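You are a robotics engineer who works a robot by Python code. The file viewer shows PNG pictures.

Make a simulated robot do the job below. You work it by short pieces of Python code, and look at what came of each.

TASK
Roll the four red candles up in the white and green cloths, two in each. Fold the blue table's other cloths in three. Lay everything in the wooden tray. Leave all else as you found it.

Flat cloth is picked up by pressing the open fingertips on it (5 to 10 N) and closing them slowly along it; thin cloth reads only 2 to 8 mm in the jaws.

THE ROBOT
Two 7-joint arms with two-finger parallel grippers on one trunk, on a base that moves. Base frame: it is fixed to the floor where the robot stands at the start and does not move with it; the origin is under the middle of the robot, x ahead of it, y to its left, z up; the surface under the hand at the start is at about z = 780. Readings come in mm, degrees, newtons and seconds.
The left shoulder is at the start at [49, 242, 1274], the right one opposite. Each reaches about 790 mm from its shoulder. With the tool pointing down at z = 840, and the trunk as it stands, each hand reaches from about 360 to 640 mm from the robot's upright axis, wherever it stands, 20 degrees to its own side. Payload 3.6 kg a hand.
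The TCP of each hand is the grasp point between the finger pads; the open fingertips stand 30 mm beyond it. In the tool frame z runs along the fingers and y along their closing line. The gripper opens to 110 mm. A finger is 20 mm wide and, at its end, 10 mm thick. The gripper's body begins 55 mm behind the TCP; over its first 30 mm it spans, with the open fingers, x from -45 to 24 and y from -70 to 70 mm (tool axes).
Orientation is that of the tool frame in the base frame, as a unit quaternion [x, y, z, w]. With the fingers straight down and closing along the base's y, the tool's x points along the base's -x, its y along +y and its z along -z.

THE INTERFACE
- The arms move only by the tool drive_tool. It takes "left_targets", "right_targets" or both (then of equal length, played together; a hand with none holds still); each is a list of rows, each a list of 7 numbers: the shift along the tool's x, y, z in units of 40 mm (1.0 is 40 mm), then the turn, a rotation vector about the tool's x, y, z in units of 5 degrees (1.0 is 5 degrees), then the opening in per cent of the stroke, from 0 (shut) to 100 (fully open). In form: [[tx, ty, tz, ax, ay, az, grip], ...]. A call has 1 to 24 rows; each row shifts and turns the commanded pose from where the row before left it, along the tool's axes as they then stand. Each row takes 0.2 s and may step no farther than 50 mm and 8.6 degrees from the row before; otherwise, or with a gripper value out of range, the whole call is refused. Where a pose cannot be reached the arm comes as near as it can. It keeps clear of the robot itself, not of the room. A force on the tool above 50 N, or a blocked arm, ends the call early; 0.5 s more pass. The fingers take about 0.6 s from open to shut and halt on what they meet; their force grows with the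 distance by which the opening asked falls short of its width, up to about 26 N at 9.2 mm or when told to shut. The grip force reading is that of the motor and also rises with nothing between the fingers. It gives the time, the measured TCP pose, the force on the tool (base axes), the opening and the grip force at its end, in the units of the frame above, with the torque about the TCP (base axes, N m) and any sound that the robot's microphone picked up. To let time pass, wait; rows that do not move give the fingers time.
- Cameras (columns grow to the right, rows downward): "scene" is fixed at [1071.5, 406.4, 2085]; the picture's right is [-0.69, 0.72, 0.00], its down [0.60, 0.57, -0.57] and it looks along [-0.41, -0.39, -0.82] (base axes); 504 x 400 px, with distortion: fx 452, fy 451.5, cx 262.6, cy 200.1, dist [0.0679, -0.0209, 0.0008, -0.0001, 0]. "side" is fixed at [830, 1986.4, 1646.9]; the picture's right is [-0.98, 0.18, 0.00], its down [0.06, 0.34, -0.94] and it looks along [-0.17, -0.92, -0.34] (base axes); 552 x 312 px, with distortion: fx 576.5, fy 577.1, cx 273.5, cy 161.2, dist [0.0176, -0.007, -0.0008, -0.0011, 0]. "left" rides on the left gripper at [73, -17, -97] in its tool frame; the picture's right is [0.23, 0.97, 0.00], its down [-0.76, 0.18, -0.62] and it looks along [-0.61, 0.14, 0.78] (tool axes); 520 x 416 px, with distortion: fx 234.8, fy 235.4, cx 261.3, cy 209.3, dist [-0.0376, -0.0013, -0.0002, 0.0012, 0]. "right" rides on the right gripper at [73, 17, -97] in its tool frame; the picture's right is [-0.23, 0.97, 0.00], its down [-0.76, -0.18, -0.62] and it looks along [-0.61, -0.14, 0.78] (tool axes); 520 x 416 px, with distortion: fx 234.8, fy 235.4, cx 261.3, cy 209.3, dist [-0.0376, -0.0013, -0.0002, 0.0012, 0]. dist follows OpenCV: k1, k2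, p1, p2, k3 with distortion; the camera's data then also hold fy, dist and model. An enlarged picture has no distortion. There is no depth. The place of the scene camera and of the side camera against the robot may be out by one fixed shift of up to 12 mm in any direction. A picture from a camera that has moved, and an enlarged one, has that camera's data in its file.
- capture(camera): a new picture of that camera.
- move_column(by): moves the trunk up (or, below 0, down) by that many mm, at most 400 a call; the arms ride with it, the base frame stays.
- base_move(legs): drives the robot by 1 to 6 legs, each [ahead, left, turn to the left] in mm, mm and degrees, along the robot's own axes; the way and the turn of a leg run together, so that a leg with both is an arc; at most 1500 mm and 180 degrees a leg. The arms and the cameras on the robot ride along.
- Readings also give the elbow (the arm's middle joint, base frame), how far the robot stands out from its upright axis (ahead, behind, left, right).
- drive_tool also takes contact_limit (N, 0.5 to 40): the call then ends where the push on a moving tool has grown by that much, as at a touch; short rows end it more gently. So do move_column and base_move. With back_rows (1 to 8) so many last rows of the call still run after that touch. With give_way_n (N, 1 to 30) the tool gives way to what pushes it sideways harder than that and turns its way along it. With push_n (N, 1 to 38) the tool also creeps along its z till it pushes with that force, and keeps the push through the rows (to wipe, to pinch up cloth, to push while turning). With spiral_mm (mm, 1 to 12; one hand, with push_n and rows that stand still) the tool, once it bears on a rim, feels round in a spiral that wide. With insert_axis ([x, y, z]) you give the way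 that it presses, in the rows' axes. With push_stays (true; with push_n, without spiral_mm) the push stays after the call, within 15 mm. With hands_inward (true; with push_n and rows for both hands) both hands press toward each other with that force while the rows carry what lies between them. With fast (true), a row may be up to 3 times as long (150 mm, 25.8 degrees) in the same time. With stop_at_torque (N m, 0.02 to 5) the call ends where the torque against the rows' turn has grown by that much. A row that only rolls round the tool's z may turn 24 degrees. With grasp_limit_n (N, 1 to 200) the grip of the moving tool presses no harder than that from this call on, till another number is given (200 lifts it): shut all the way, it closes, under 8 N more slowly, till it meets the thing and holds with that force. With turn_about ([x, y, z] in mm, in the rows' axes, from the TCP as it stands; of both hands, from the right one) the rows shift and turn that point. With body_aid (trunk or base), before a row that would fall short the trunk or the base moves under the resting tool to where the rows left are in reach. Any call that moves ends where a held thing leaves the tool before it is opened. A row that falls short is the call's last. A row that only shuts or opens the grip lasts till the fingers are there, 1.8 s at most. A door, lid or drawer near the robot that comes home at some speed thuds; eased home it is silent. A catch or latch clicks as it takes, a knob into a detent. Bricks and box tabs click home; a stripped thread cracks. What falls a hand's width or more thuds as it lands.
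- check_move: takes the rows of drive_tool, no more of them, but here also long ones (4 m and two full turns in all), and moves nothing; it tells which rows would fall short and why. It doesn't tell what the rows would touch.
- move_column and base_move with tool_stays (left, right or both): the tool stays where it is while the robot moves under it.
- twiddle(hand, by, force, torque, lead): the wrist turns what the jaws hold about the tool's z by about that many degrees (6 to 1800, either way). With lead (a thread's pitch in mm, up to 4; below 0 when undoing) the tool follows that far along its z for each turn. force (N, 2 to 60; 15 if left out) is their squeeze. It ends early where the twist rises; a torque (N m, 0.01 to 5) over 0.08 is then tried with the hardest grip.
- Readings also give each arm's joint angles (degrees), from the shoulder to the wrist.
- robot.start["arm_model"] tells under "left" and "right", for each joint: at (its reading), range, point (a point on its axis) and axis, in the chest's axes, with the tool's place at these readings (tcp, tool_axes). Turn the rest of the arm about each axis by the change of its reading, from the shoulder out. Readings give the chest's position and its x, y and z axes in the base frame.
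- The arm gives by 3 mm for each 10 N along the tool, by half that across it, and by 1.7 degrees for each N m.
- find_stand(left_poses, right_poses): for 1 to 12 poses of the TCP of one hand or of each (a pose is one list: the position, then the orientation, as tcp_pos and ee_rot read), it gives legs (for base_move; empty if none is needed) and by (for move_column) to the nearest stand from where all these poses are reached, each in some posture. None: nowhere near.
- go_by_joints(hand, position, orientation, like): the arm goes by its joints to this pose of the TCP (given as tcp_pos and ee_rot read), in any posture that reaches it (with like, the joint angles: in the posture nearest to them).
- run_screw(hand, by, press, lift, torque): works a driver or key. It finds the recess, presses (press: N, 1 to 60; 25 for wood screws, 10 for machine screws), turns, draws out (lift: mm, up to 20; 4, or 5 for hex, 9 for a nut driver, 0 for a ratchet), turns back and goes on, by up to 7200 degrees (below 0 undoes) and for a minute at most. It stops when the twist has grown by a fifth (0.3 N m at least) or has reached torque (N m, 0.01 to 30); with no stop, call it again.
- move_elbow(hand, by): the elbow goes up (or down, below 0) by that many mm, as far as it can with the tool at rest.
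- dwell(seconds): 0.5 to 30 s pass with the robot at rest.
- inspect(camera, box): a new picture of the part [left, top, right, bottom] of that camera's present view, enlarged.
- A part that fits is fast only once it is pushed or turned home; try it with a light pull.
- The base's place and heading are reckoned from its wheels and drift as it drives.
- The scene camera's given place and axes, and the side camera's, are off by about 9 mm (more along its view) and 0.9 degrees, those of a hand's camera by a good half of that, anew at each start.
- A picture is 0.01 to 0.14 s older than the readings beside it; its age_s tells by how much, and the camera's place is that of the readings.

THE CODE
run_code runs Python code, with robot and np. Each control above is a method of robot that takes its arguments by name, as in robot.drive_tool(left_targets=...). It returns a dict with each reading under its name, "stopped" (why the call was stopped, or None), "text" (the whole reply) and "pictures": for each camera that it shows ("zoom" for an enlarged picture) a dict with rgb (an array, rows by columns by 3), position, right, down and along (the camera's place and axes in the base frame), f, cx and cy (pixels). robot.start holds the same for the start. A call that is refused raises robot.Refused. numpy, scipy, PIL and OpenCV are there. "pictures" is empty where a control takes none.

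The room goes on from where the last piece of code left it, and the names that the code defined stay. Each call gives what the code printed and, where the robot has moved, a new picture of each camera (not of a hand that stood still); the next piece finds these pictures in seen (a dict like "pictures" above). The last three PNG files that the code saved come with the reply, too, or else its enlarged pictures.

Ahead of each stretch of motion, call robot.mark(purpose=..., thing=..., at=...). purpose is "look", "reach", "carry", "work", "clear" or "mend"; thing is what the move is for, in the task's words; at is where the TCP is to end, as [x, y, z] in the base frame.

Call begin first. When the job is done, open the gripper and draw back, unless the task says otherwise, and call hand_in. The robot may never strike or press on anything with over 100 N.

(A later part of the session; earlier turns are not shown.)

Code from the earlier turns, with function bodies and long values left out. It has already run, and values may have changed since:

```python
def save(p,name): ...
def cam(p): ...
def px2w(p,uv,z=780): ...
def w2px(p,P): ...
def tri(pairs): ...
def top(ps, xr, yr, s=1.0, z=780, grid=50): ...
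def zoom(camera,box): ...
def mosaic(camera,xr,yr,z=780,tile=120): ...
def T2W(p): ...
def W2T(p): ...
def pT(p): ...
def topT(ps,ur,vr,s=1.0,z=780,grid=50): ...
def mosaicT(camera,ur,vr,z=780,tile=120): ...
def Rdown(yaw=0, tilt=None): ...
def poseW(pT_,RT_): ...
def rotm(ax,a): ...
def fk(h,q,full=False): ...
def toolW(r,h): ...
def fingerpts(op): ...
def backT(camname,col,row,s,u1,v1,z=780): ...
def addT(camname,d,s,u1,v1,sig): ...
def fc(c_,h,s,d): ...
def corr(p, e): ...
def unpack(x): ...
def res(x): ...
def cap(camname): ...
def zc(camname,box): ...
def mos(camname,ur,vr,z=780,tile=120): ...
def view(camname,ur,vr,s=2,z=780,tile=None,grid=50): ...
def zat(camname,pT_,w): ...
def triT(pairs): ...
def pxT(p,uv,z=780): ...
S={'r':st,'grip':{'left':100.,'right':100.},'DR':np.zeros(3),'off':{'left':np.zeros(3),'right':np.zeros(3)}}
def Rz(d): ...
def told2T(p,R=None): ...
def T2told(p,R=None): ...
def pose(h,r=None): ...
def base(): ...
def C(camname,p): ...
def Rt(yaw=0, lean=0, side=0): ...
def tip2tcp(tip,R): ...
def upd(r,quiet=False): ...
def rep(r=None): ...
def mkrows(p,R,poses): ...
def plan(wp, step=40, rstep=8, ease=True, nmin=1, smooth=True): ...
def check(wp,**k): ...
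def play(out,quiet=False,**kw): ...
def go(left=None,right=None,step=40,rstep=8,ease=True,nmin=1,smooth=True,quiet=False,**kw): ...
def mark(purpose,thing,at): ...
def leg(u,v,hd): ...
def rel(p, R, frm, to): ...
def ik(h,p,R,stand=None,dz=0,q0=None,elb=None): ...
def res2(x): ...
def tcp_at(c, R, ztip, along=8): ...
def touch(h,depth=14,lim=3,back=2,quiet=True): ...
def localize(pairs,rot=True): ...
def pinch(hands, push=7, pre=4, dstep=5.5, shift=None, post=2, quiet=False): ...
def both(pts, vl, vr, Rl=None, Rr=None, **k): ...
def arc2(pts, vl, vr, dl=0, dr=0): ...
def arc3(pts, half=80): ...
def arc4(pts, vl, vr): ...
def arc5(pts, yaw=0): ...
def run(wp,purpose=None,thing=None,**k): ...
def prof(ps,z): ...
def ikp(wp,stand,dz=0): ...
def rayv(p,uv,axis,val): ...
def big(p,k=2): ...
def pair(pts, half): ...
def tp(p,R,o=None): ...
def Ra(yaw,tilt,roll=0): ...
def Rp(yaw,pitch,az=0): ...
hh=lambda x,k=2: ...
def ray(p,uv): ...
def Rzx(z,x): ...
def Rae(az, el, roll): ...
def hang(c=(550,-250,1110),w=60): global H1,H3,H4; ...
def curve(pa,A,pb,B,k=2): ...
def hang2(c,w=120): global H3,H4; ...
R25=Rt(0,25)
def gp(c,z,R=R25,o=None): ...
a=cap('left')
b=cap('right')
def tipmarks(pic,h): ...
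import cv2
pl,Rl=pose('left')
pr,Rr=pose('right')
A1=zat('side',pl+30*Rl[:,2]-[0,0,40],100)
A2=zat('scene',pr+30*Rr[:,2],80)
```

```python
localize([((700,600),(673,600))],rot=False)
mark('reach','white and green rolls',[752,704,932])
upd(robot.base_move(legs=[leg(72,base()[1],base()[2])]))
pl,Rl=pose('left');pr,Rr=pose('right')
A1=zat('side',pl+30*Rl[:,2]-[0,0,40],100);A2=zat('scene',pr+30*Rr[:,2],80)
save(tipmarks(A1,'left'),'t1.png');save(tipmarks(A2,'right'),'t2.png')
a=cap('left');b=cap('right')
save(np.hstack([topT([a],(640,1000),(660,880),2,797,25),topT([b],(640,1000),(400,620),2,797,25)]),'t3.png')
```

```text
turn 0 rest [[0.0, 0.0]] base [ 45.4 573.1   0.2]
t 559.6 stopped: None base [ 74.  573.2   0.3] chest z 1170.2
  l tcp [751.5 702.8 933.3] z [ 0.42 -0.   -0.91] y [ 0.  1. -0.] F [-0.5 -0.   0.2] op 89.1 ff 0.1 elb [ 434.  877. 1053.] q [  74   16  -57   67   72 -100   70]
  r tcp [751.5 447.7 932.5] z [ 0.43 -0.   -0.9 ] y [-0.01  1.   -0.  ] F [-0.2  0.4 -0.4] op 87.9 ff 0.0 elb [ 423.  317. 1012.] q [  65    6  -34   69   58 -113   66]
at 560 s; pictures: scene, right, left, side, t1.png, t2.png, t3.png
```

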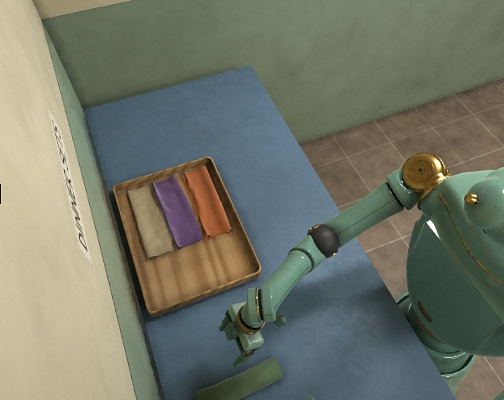

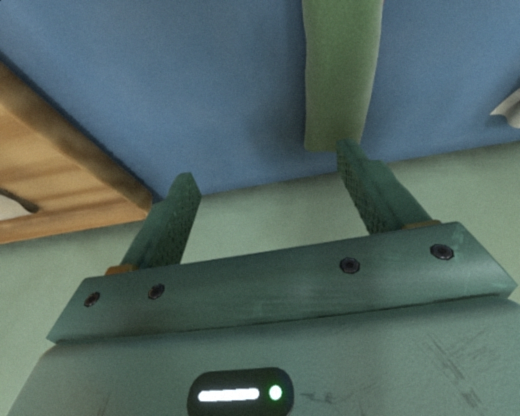

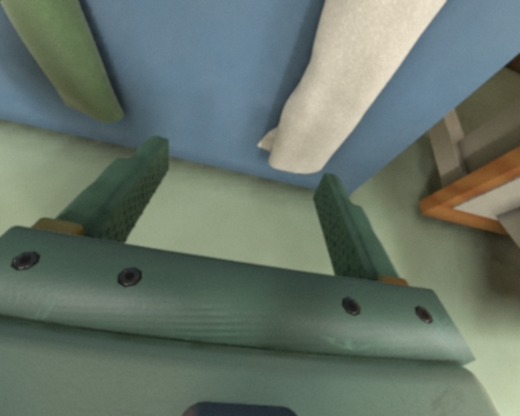

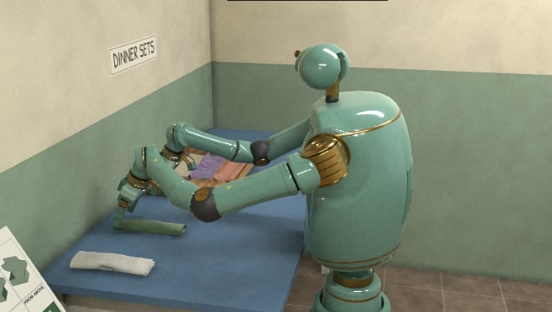

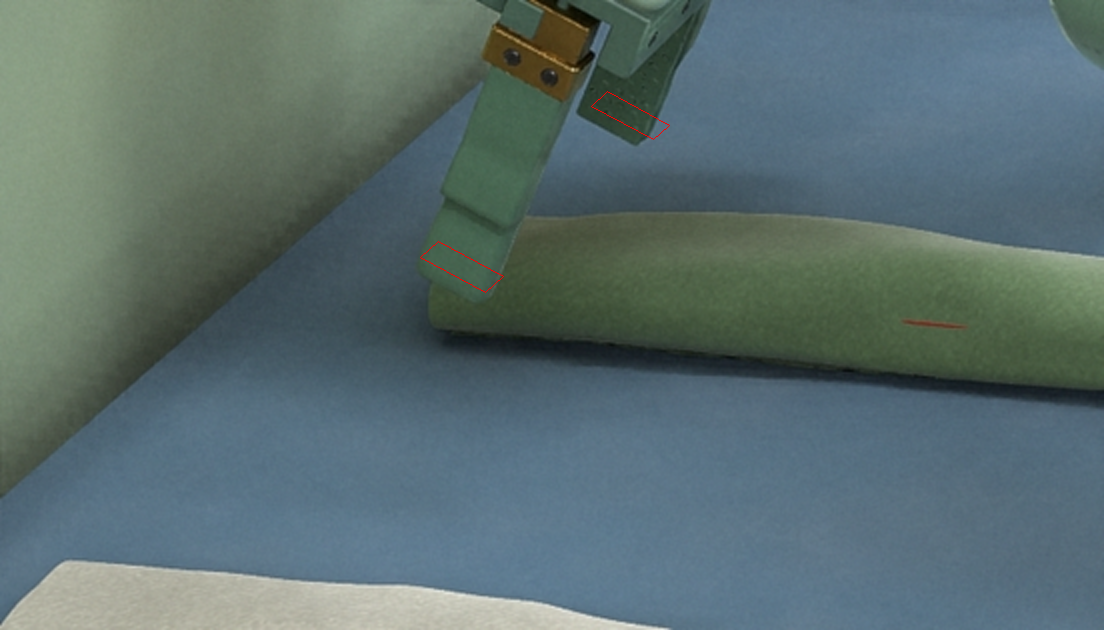

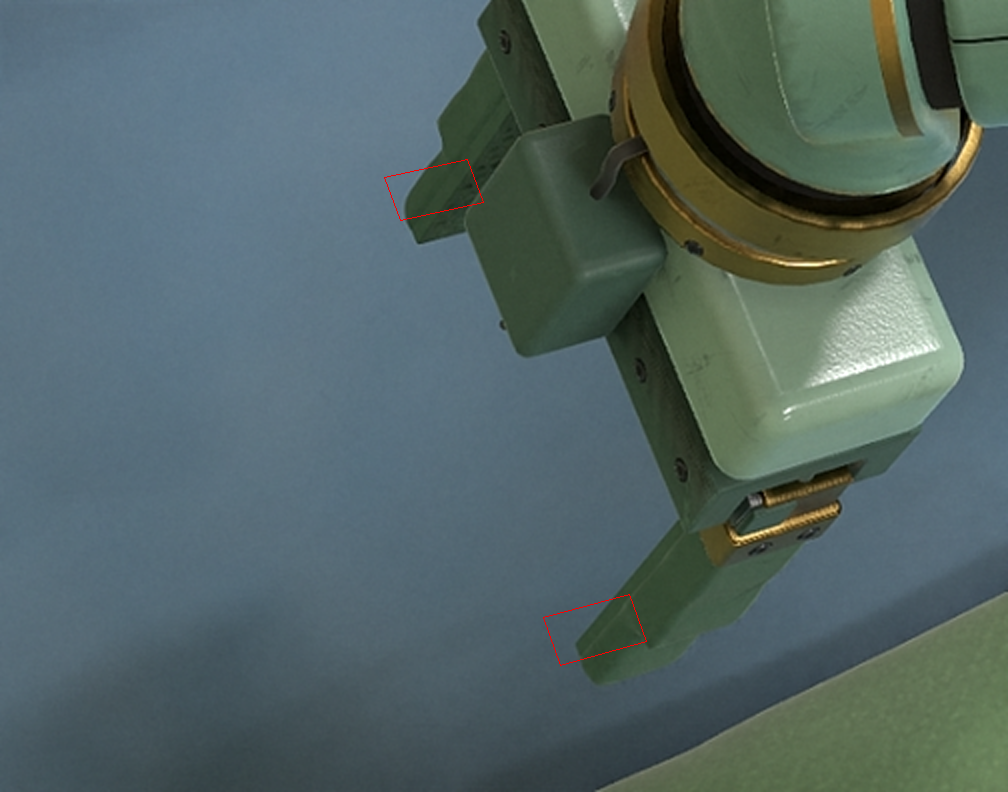

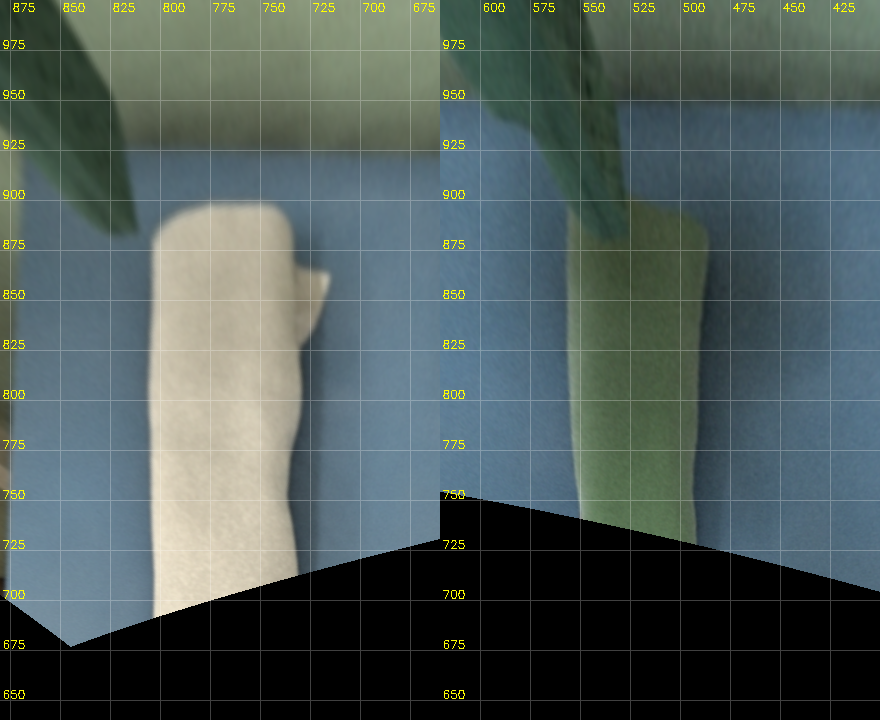

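```python
wp={'left':[gp((768,764),860),gp((771,769),825),gp((771,769),793)],'right':[gp((766,517),860),gp((771,522),825),gp((771,522),793)]}
run(wp,'reach','white and green rolls',step=25)
touch('left',14,2.5,1.0);touch('right',14,2.5,1.0)
a=cap('left');b=cap('right')
save(np.hstack([a['rgb'],b['rgb']]),'t1.png')
save(big(zat('side',[770,700,810],130)),'t2.png');save(big(zat('scene',[760,510,810],100)),'t3.png')
```

```text
t 561.7 stopped: None base [ 74.  573.2   0.3] chest z 1170.3
  l tcp [763.4 769.2 819.1] z [ 0.42  0.   -0.91] y [-0.  1.  0.] F [-0.3  0.3  0.1] op 89.1 ff 0.1 elb [ 413.  889. 1015.] q [ 66  18 -57  54  62 -78  53]
  r tcp [764.  521.6 819.4] z [ 0.42 -0.   -0.91] y [ 0.  1. -0.] F [-0.   0.3 -0.5] op 87.9 ff 0.1 elb [ 421.  382. 1018.] q [ 66  -6 -44  41  43 -82  58]
   left joints allow a turn about the tool's z of : [230.0, -170.0]
   right joints allow a turn about the tool's z of : [130.0, -240.0]
left touch: stopped in row 7 (left hand): the force on the tool changed by as much as was asked; the commanded pose now lies on the row's line, as far along as the tool got tip z [776.3 768.6 781.5] [-0.3, 0.3, 0.2]
right touch: None tip z [775.8 521.8 788.2] [0.3, 0.0, -0.4]
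at 565 s; pictures: scene, right, left, side, t1.png, t2.png, t3.png
```

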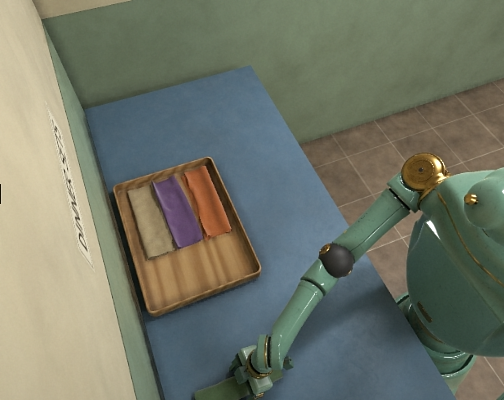

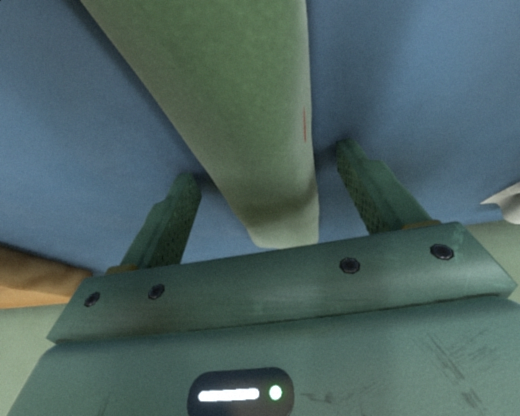

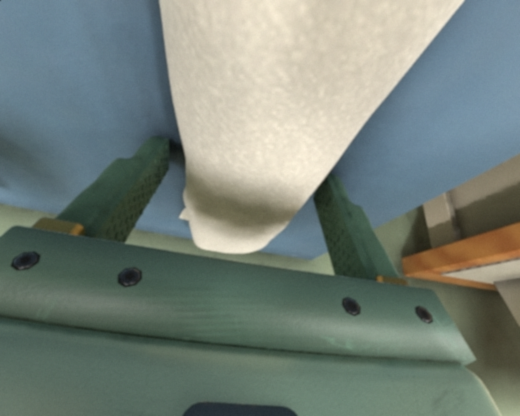

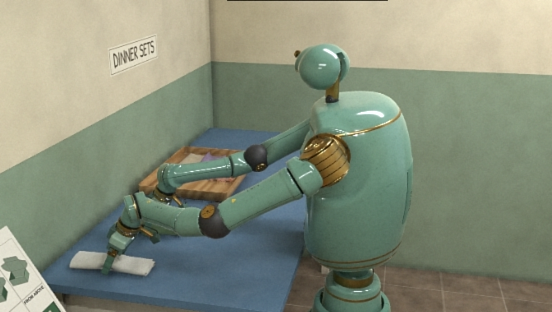

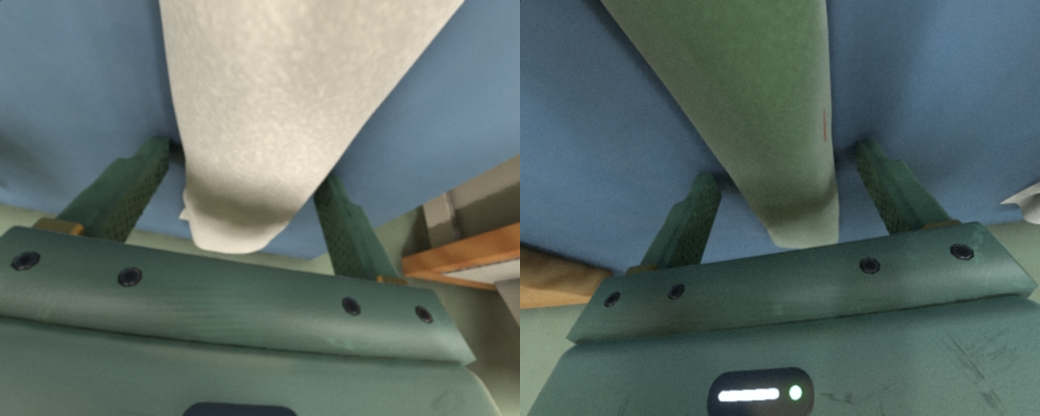

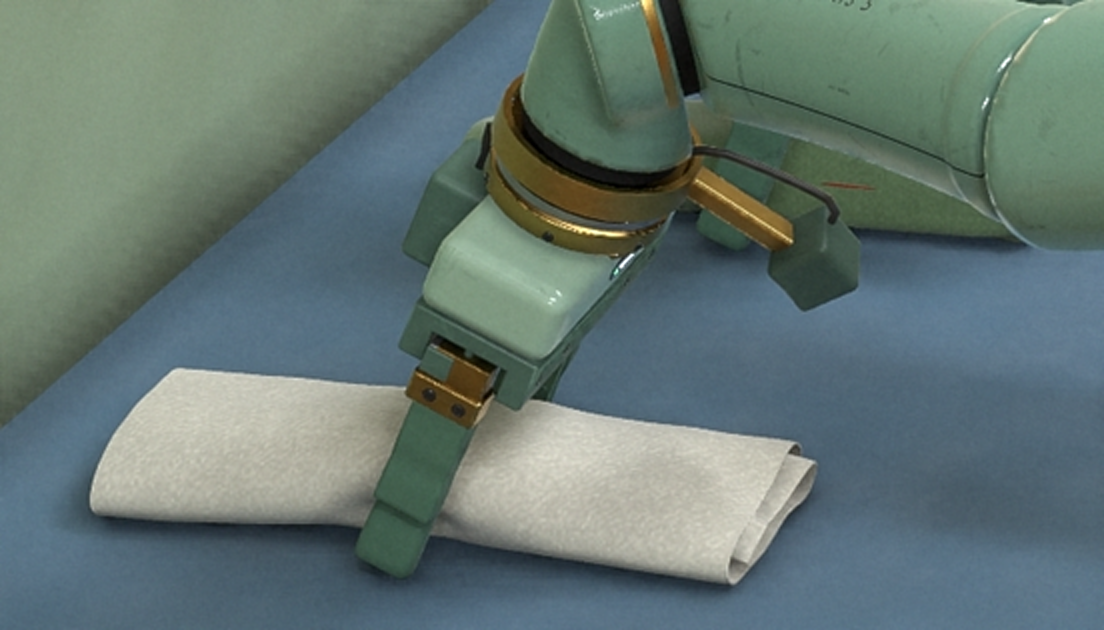

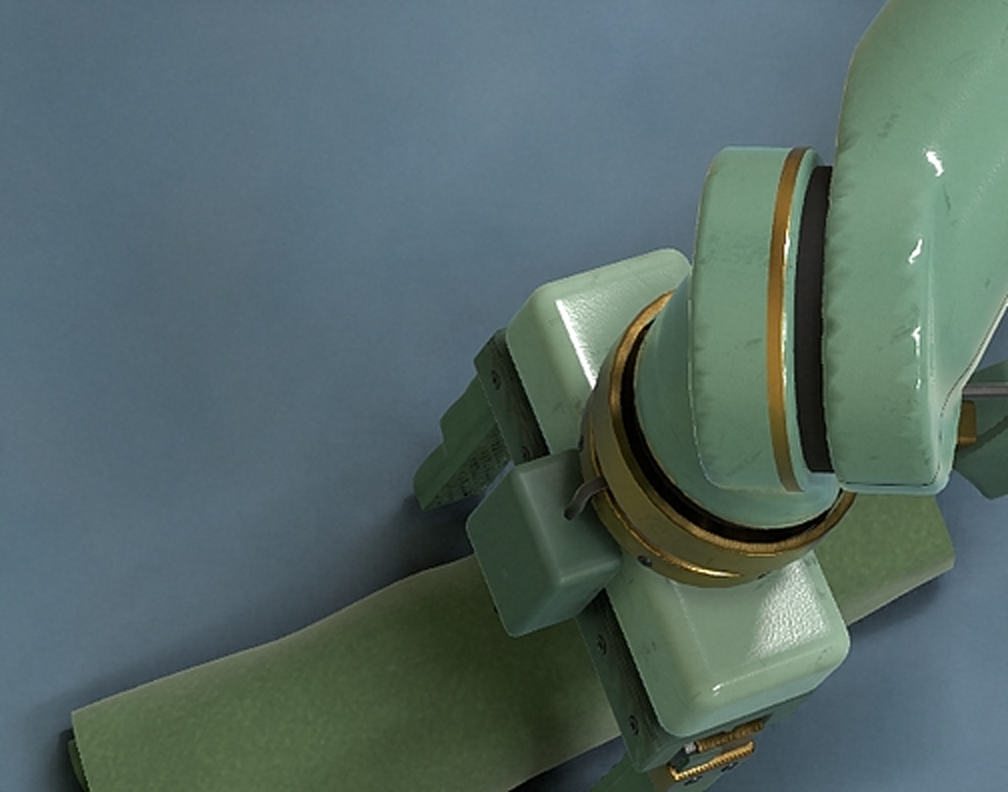

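```python
print(S['r']['text'][:2500]);rep()
save(big(zc('right',[150,100,390,292])),'t1.png')
```

```text
t: 565.2
left_tcp_pos: [1050.8, 359.8, 802.0]
left_ee_rot: [0.209, 0.954, -0.045, 0.211]
left_wrist_force: [-0.2, 0.3, 0.5]
left_torque: [-0.06, 0.0, -0.05]
left_opening: 89.1
left_finger_force: 0.0
left_joint angles: [65.9, 17.2, -56.8, 52.4, 61.0, -75.8, 51.6]
left_elbow: [782.1, 603.9, 1012.0]
right_tcp_pos: [939.1, 131.8, 818.3]
right_ee_rot: [0.211, 0.953, -0.047, 0.211]
right_wrist_force: [0.3, 0.0, -0.4]
right_torque: [0.0, 0.01, -0.02]
right_opening: 87.9
right_finger_force: 0.1
right_joint angles: [66.3, -5.9, -44.2, 40.1, 42.4, -81.4, 57.7]
right_elbow: [578.1, 147.2, 1016.7]
right joints allow a turn about the tool's z of: [130.0, -240.0]
a touch in row 4; it went on from row 7
trunk travel left (down, up): [-283.0, 480.0]
robot x, y, heading: [344.1, 465.3, -24.7]
stands out: [720.0, 310.0, 390.0, 300.0]
chest position: [395.7, 440.7, 1170.3]
chest axes: [[0.8954, -0.4141, -0.1634], [0.4197, 0.9076, -0.0001], [0.1484, -0.0685, 0.9866]]
t 565.2 stopped: None base [ 74.  573.2   0.3] chest z 1170.3
  l tcp [763.7 768.7 808.7] z [ 0.42  0.   -0.91] y [-0.  1.  0.] F [-0.3  0.2  0.5] op 89.1 ff 0.0 elb [ 413.  884. 1012.] q [ 66  17 -57  52  61 -76  52]
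  r tcp [763.1 521.8 815.4] z [ 0.42 -0.   -0.91] y [ 0.  1. -0.] F [ 0.3  0.1 -0.4] op 87.9 ff 0.1 elb [ 420.  383. 1017.] q [ 66  -6 -44  40  42 -81  58]
   right joints allow a turn about the tool's z of : [130.0, -240.0]
   a touch in row 4; it went on from row 7 :
at 565 s; pictures: t1.png
```

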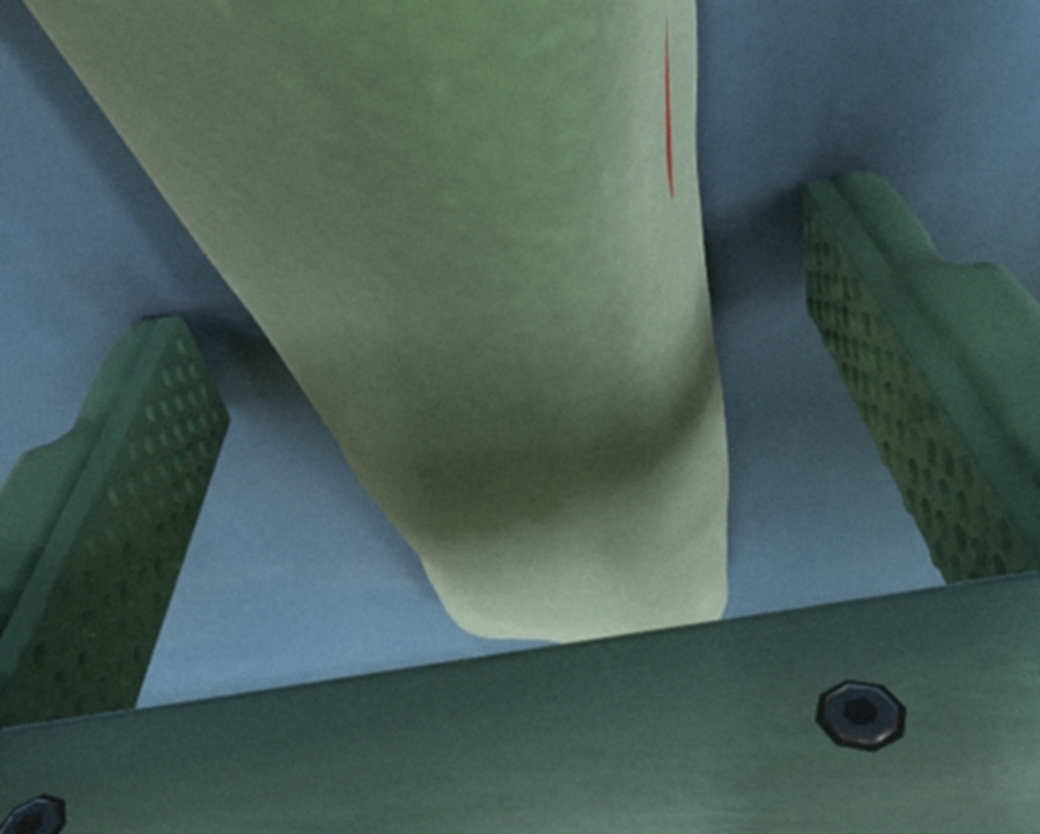

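```python
mark('reach','white and green rolls',pose('left')[0])
z=[[0,0,0,0,0,0,0]]*1
r=robot.drive_tool(left_targets=z*3,right_targets=z*3,grasp_limit_n=15);S['grip']['left']=0;S['grip']['right']=0;upd(r)
a=cap('left');b=cap('right')
save(np.hstack([a['rgb'],b['rgb']]),'t1.png')
save(big(zat('side',[770,700,810],130)),'t2.png');save(big(zat('scene',[760,510,810],100)),'t3.png')
```

```text
t 567.7 stopped: None base [ 74.  573.2   0.3] chest z 1170.4
  l tcp [763.8 768.8 809.4] z [ 0.42  0.   -0.91] y [-0.  1.  0.] F [-0.9  0.   1.8] op 49.1 ff 15.3 elb [ 414.  882. 1013.] q [ 66  17 -57  52  61 -76  51]
  r tcp [763.3 521.8 817.8] z [ 0.42  0.   -0.91] y [-0.  1.  0.] F [-0.1  0.1  2.9] op 49.4 ff 15.5 elb [ 420.  383. 1017.] q [ 66  -6 -44  40  43 -82  58]
   left_mean force : [-0.31, 0.27, 0.73]
   right_mean force : [0.13, 0.08, 0.47]
   left joints allow a turn about the tool's z of : [230.0, -170.0]
   right joints allow a turn about the tool's z of : [130.0, -240.0]
at 568 s; pictures: scene, right, left, side, t1.png, t2.png, t3.png
```

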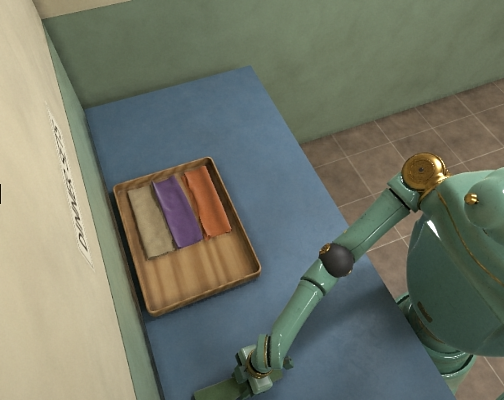

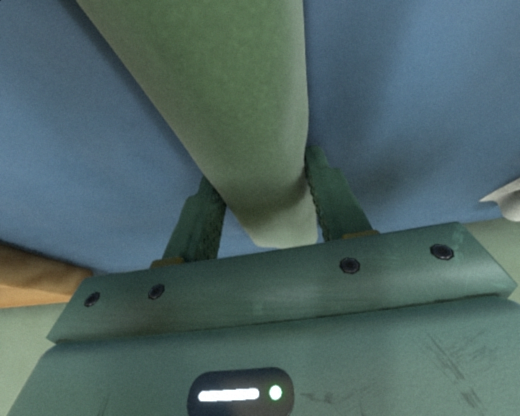

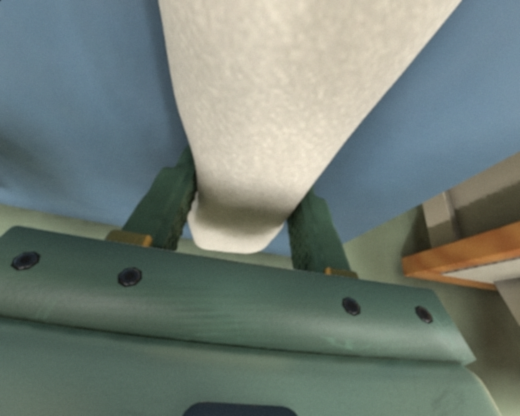

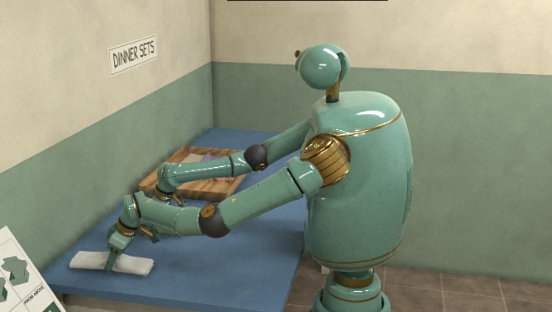

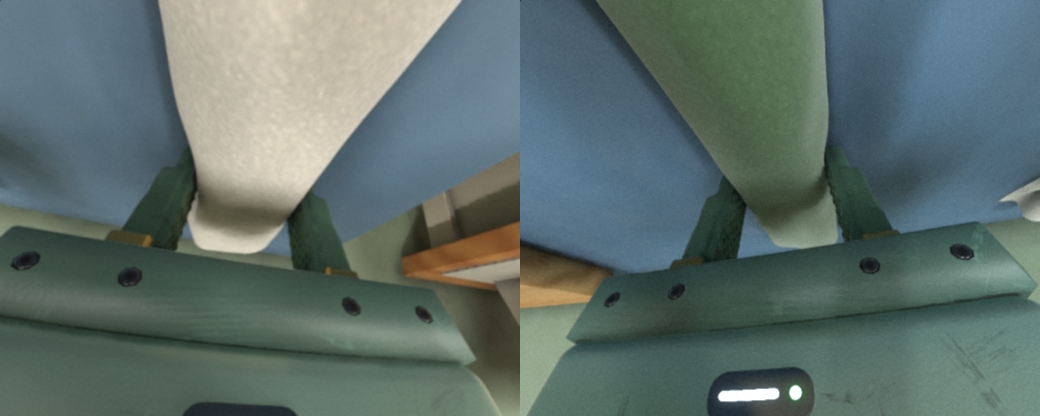

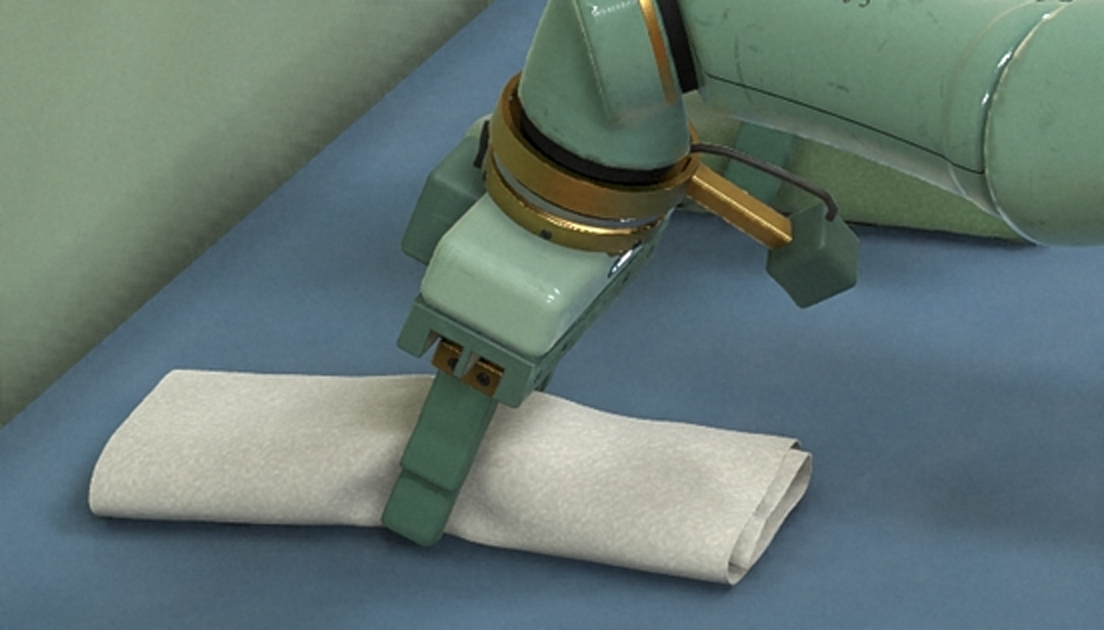

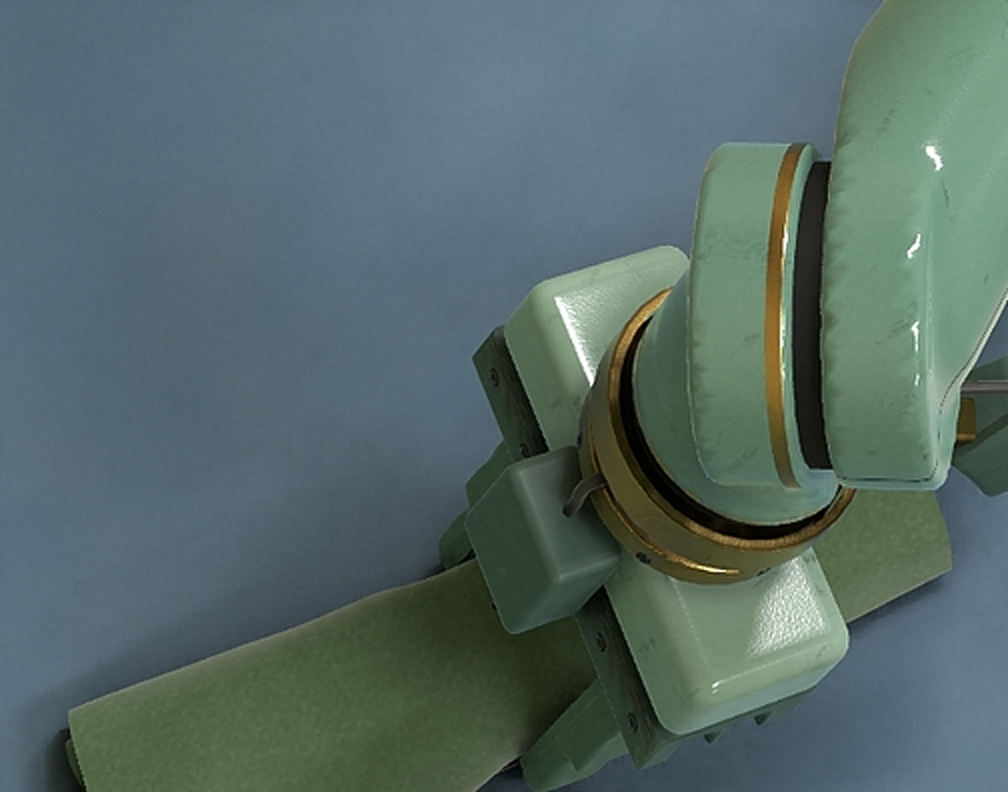

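```python
pl,Rl=pose('left');pr,Rr=pose('right')
wp={'left':[(pl+[0,0,8],R25,None),(pl+[0,0,30],R25,None)],'right':[(pr+[0,0,8],R25,None),(pr+[0,0,30],R25,None)]}
run(wp,'carry','white and green rolls',step=7)
a=cap('left');b=cap('right')
save(np.hstack([a['rgb'],b['rgb']]),'t1.png')
save(big(zat('side',[760,700,820],130)),'t2.png');save(big(zat('scene',[760,510,830],100)),'t3.png')
```

```text
t 569.4 stopped: None base [ 74.  573.2   0.3] chest z 1170.3
  l tcp [763.8 768.7 838.1] z [ 0.42  0.   -0.91] y [-0.  1. -0.] F [-0.1  0.3 -1.2] op 47.7 ff 15.1 elb [ 415.  893. 1019.] q [ 67  19 -55  57  63 -82  54]
  r tcp [763.6 521.2 845.8] z [ 0.42 -0.   -0.91] y [-0.  1. -0.] F [ 0.2  0.4 -1.9] op 48.3 ff 15.2 elb [ 422.  377. 1018.] q [ 66  -5 -42  46  44 -89  60]
   left joints allow a turn about the tool's z of : [230.0, -160.0]
   right joints allow a turn about the tool's z of : [130.0, -240.0]
at 569 s; pictures: scene, right, left, side, t1.png, t2.png, t3.png
```

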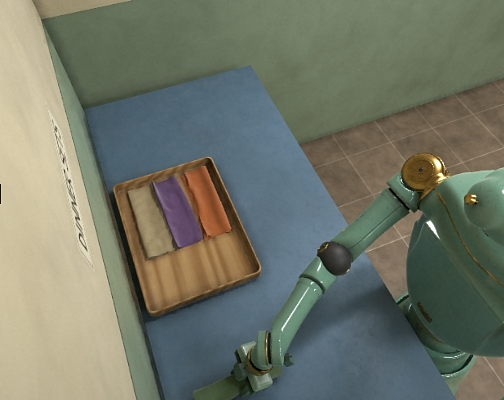

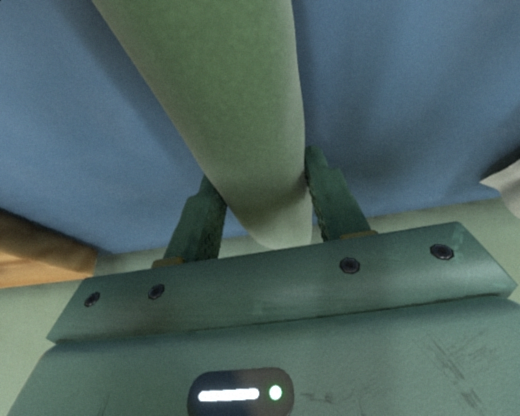

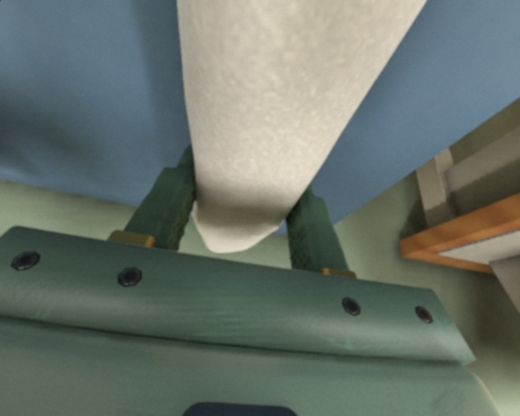

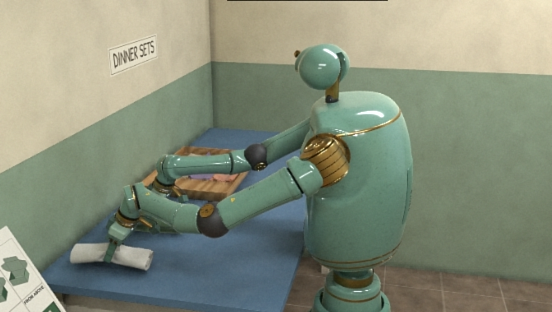

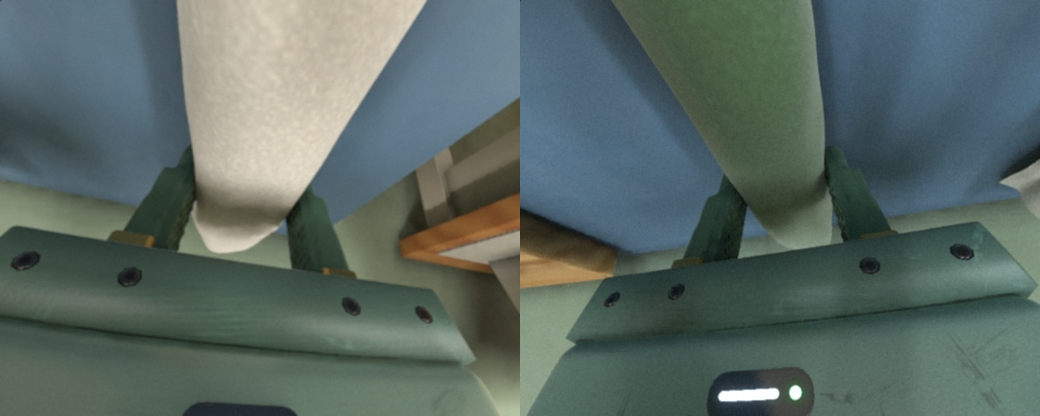

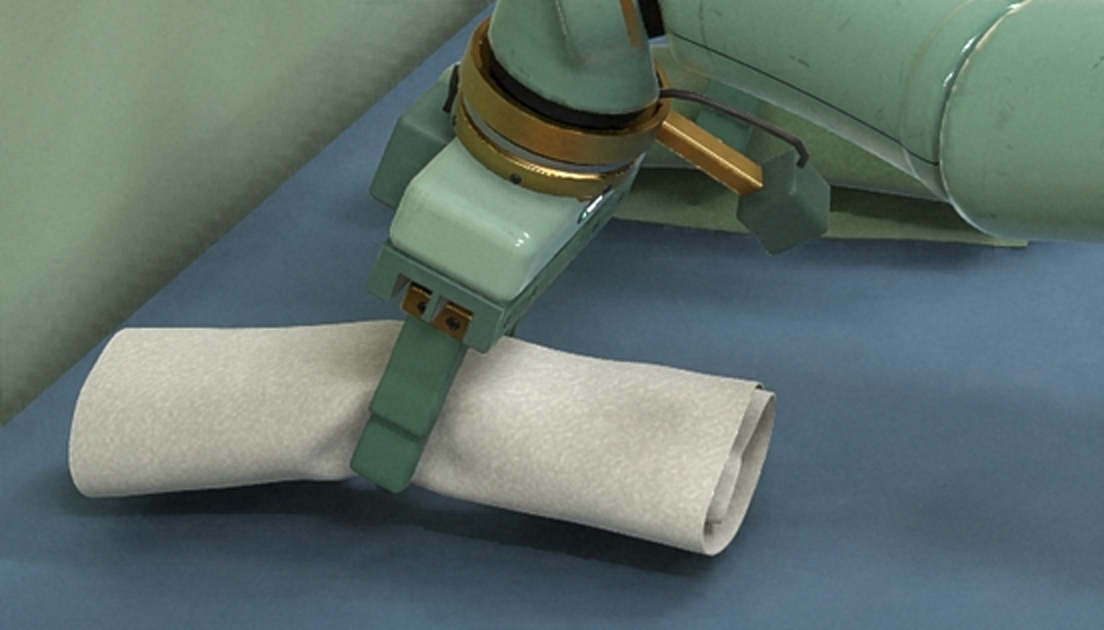

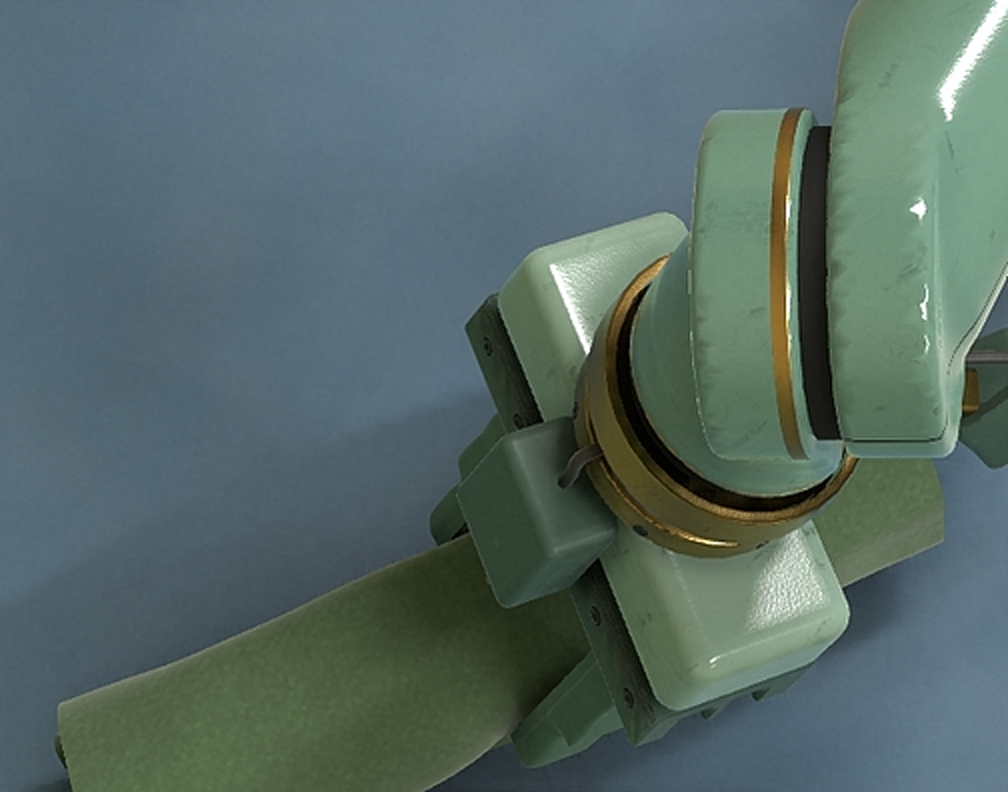

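```python
c=np.array([763.,645.]);D=Rz(1.8)[:2,:2]
localize([(c+d,c+D@d) for d in (np.array([0,100.]),np.array([0,-100.]))])
pl,Rl=pose('left');pr,Rr=pose('right')
wp={'left':[(pl+[0,0,80],Rl,None)],'right':[(pr+[0,0,80],Rr,None)]}
run(wp,'carry','white and green rolls',step=20)
save(big(zat('side',[760,700,850],130)),'t2.png');save(big(zat('scene',[760,510,870],100)),'t3.png')
ikp({'right':[gp((771,170),880),gp((771,105),792)],'left':[gp((771,235),850),gp((771,180),786)]},(70,160,0))
```

```text
turn 1.8 rest [[0.0, 0.0], [0.0, 0.0]] base [ 76.6 551.6   2.1]
t 571.3 stopped: None base [ 76.6 551.6   2.1] chest z 1170.3
  l tcp [759.5 768.3 918.2] z [ 0.42  0.02 -0.91] y [-0.04  1.    0.  ] F [-0.1  0.3 -1.2] op 47.7 ff 15.0 elb [ 415.  896. 1044.] q [ 72  21 -52  66  71 -96  61]
  r tcp [767.5 521.4 925.7] z [ 0.43  0.01 -0.9 ] y [-0.03  1.   -0.  ] F [ 0.1  0.1 -1.8] op 48.2 ff 15.4 elb [ 439.  367. 1035.] q [  70   -5  -36   55   49 -105   65]
   left joints allow a turn about the tool's z of : [230.0, -160.0]
   right joints allow a turn about the tool's z of : [120.0, -240.0]
r [763. 170. 907.] [ 81. -18. -41.  23.  44. -84.  58.] 0.0 [ 429.   32. 1096.]
r [763. 105. 819.] [ 70.  -9. -44.  29.  42. -75.  52.] 0.0 [ 424.  -15. 1038.]
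l [763. 235. 877.] [ 75.   2. -58.  47.  62. -87.  64.] 0.0 [ 438.  389. 1051.]
l [763. 180. 813.] [ 79. -16. -78.  11.  71. -61.  51.] 3.6 [ 423.  287. 1073.]
at 572 s; pictures: scene, right, left, side, t2.png, t3.png
```

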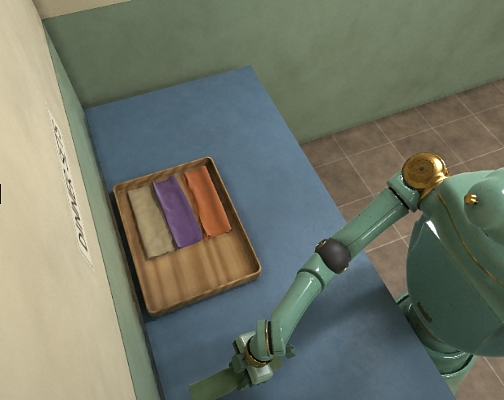

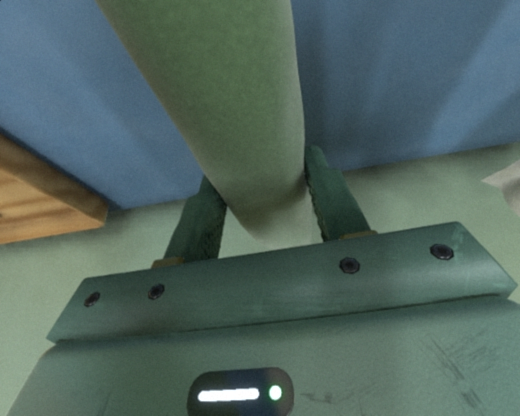

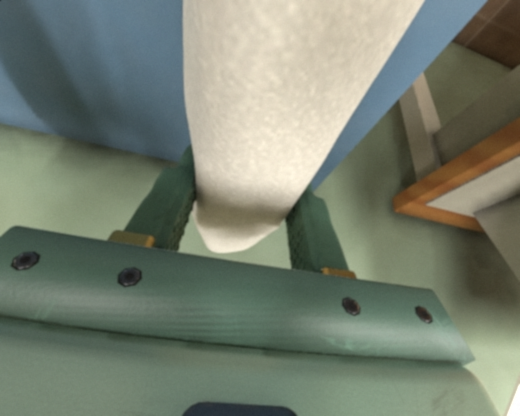

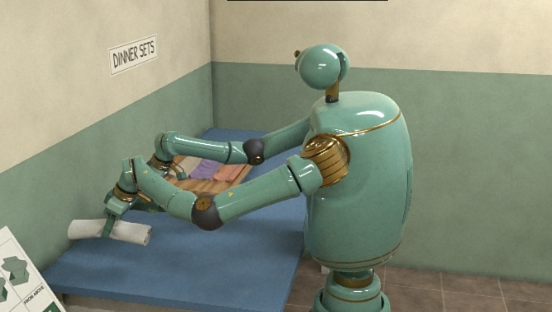

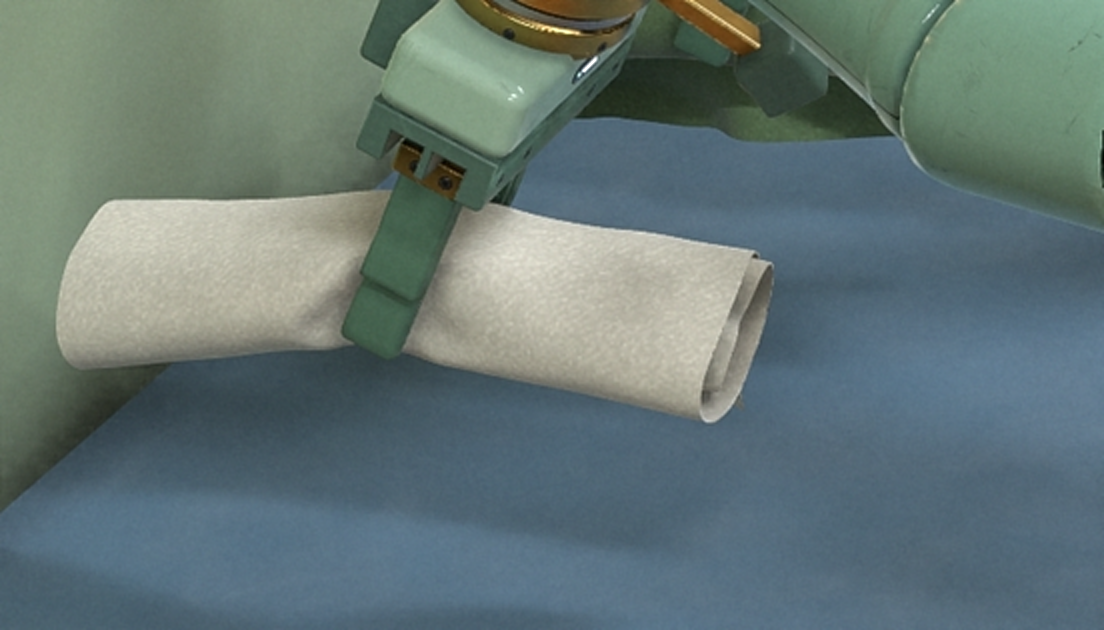

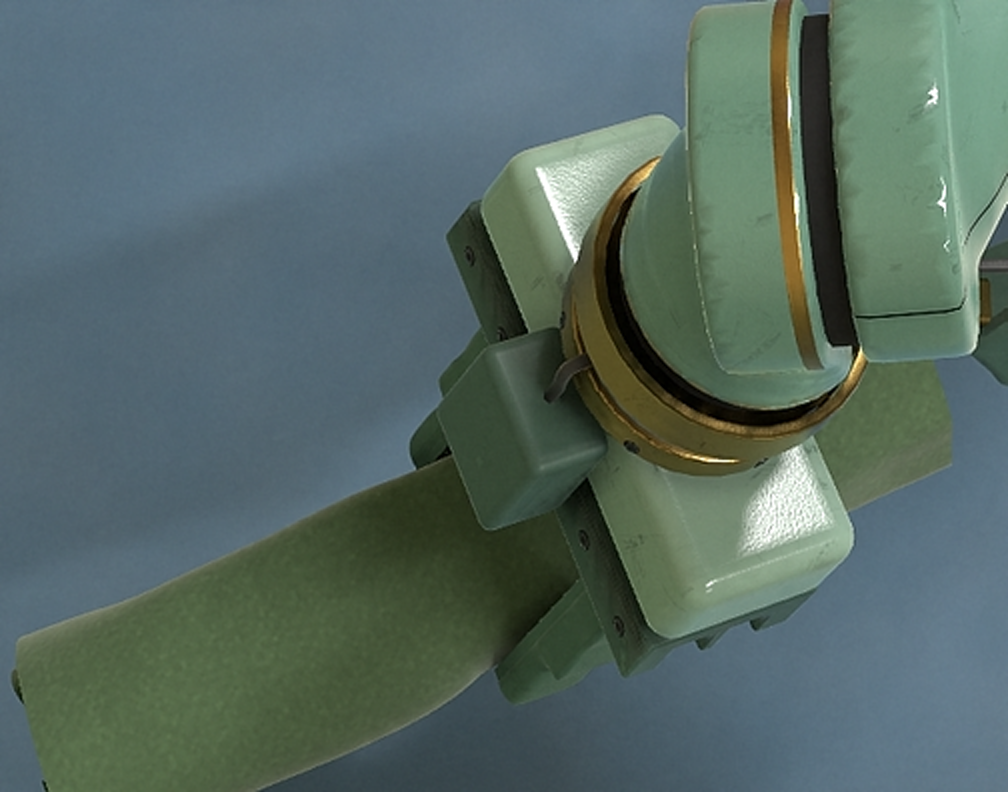

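```python
mark('carry','green roll',[765,150,926])
upd(robot.base_move(legs=[leg(70,205,0)]))
pl,Rl=pose('left');pr,Rr=pose('right')
A1=zat('side',pr+30*Rr[:,2]-[0,0,40],110);A2=zat('scene',pr+30*Rr[:,2],130)
save(tipmarks(A1,'right'),'t1.png');save(tipmarks(A2,'right'),'t2.png')
a=cap('left');b=cap('right')
save(np.hstack([topT([a],(640,1000),(100,400),1.8,818,25),topT([b],(640,1000),(-20,300),1.8,788,25)]),'t3.png')
```

```text
t 584.6 stopped: None base [ 66.6 197.5  -0.4] chest z 1170.1
  l tcp [760.3 390.2 918.7] z [ 0.42 -0.   -0.91] y [ 0.01  1.   -0.  ] F [-0.2  0.1 -0.9] op 47.3 ff 14.1 elb [ 421.  532. 1044.] q [ 72  21 -52  66  71 -96  61]
  r tcp [757.2 142.2 925.8] z [ 0.43 -0.01 -0.91] y [ 0.01  1.   -0.01] F [ 0.   0.  -1.6] op 47.9 ff 14.0 elb [ 424.    2. 1035.] q [  70   -5  -36   55   49 -106   65]
at 586 s; pictures: scene, right, left, side, t1.png, t2.png, t3.png
```

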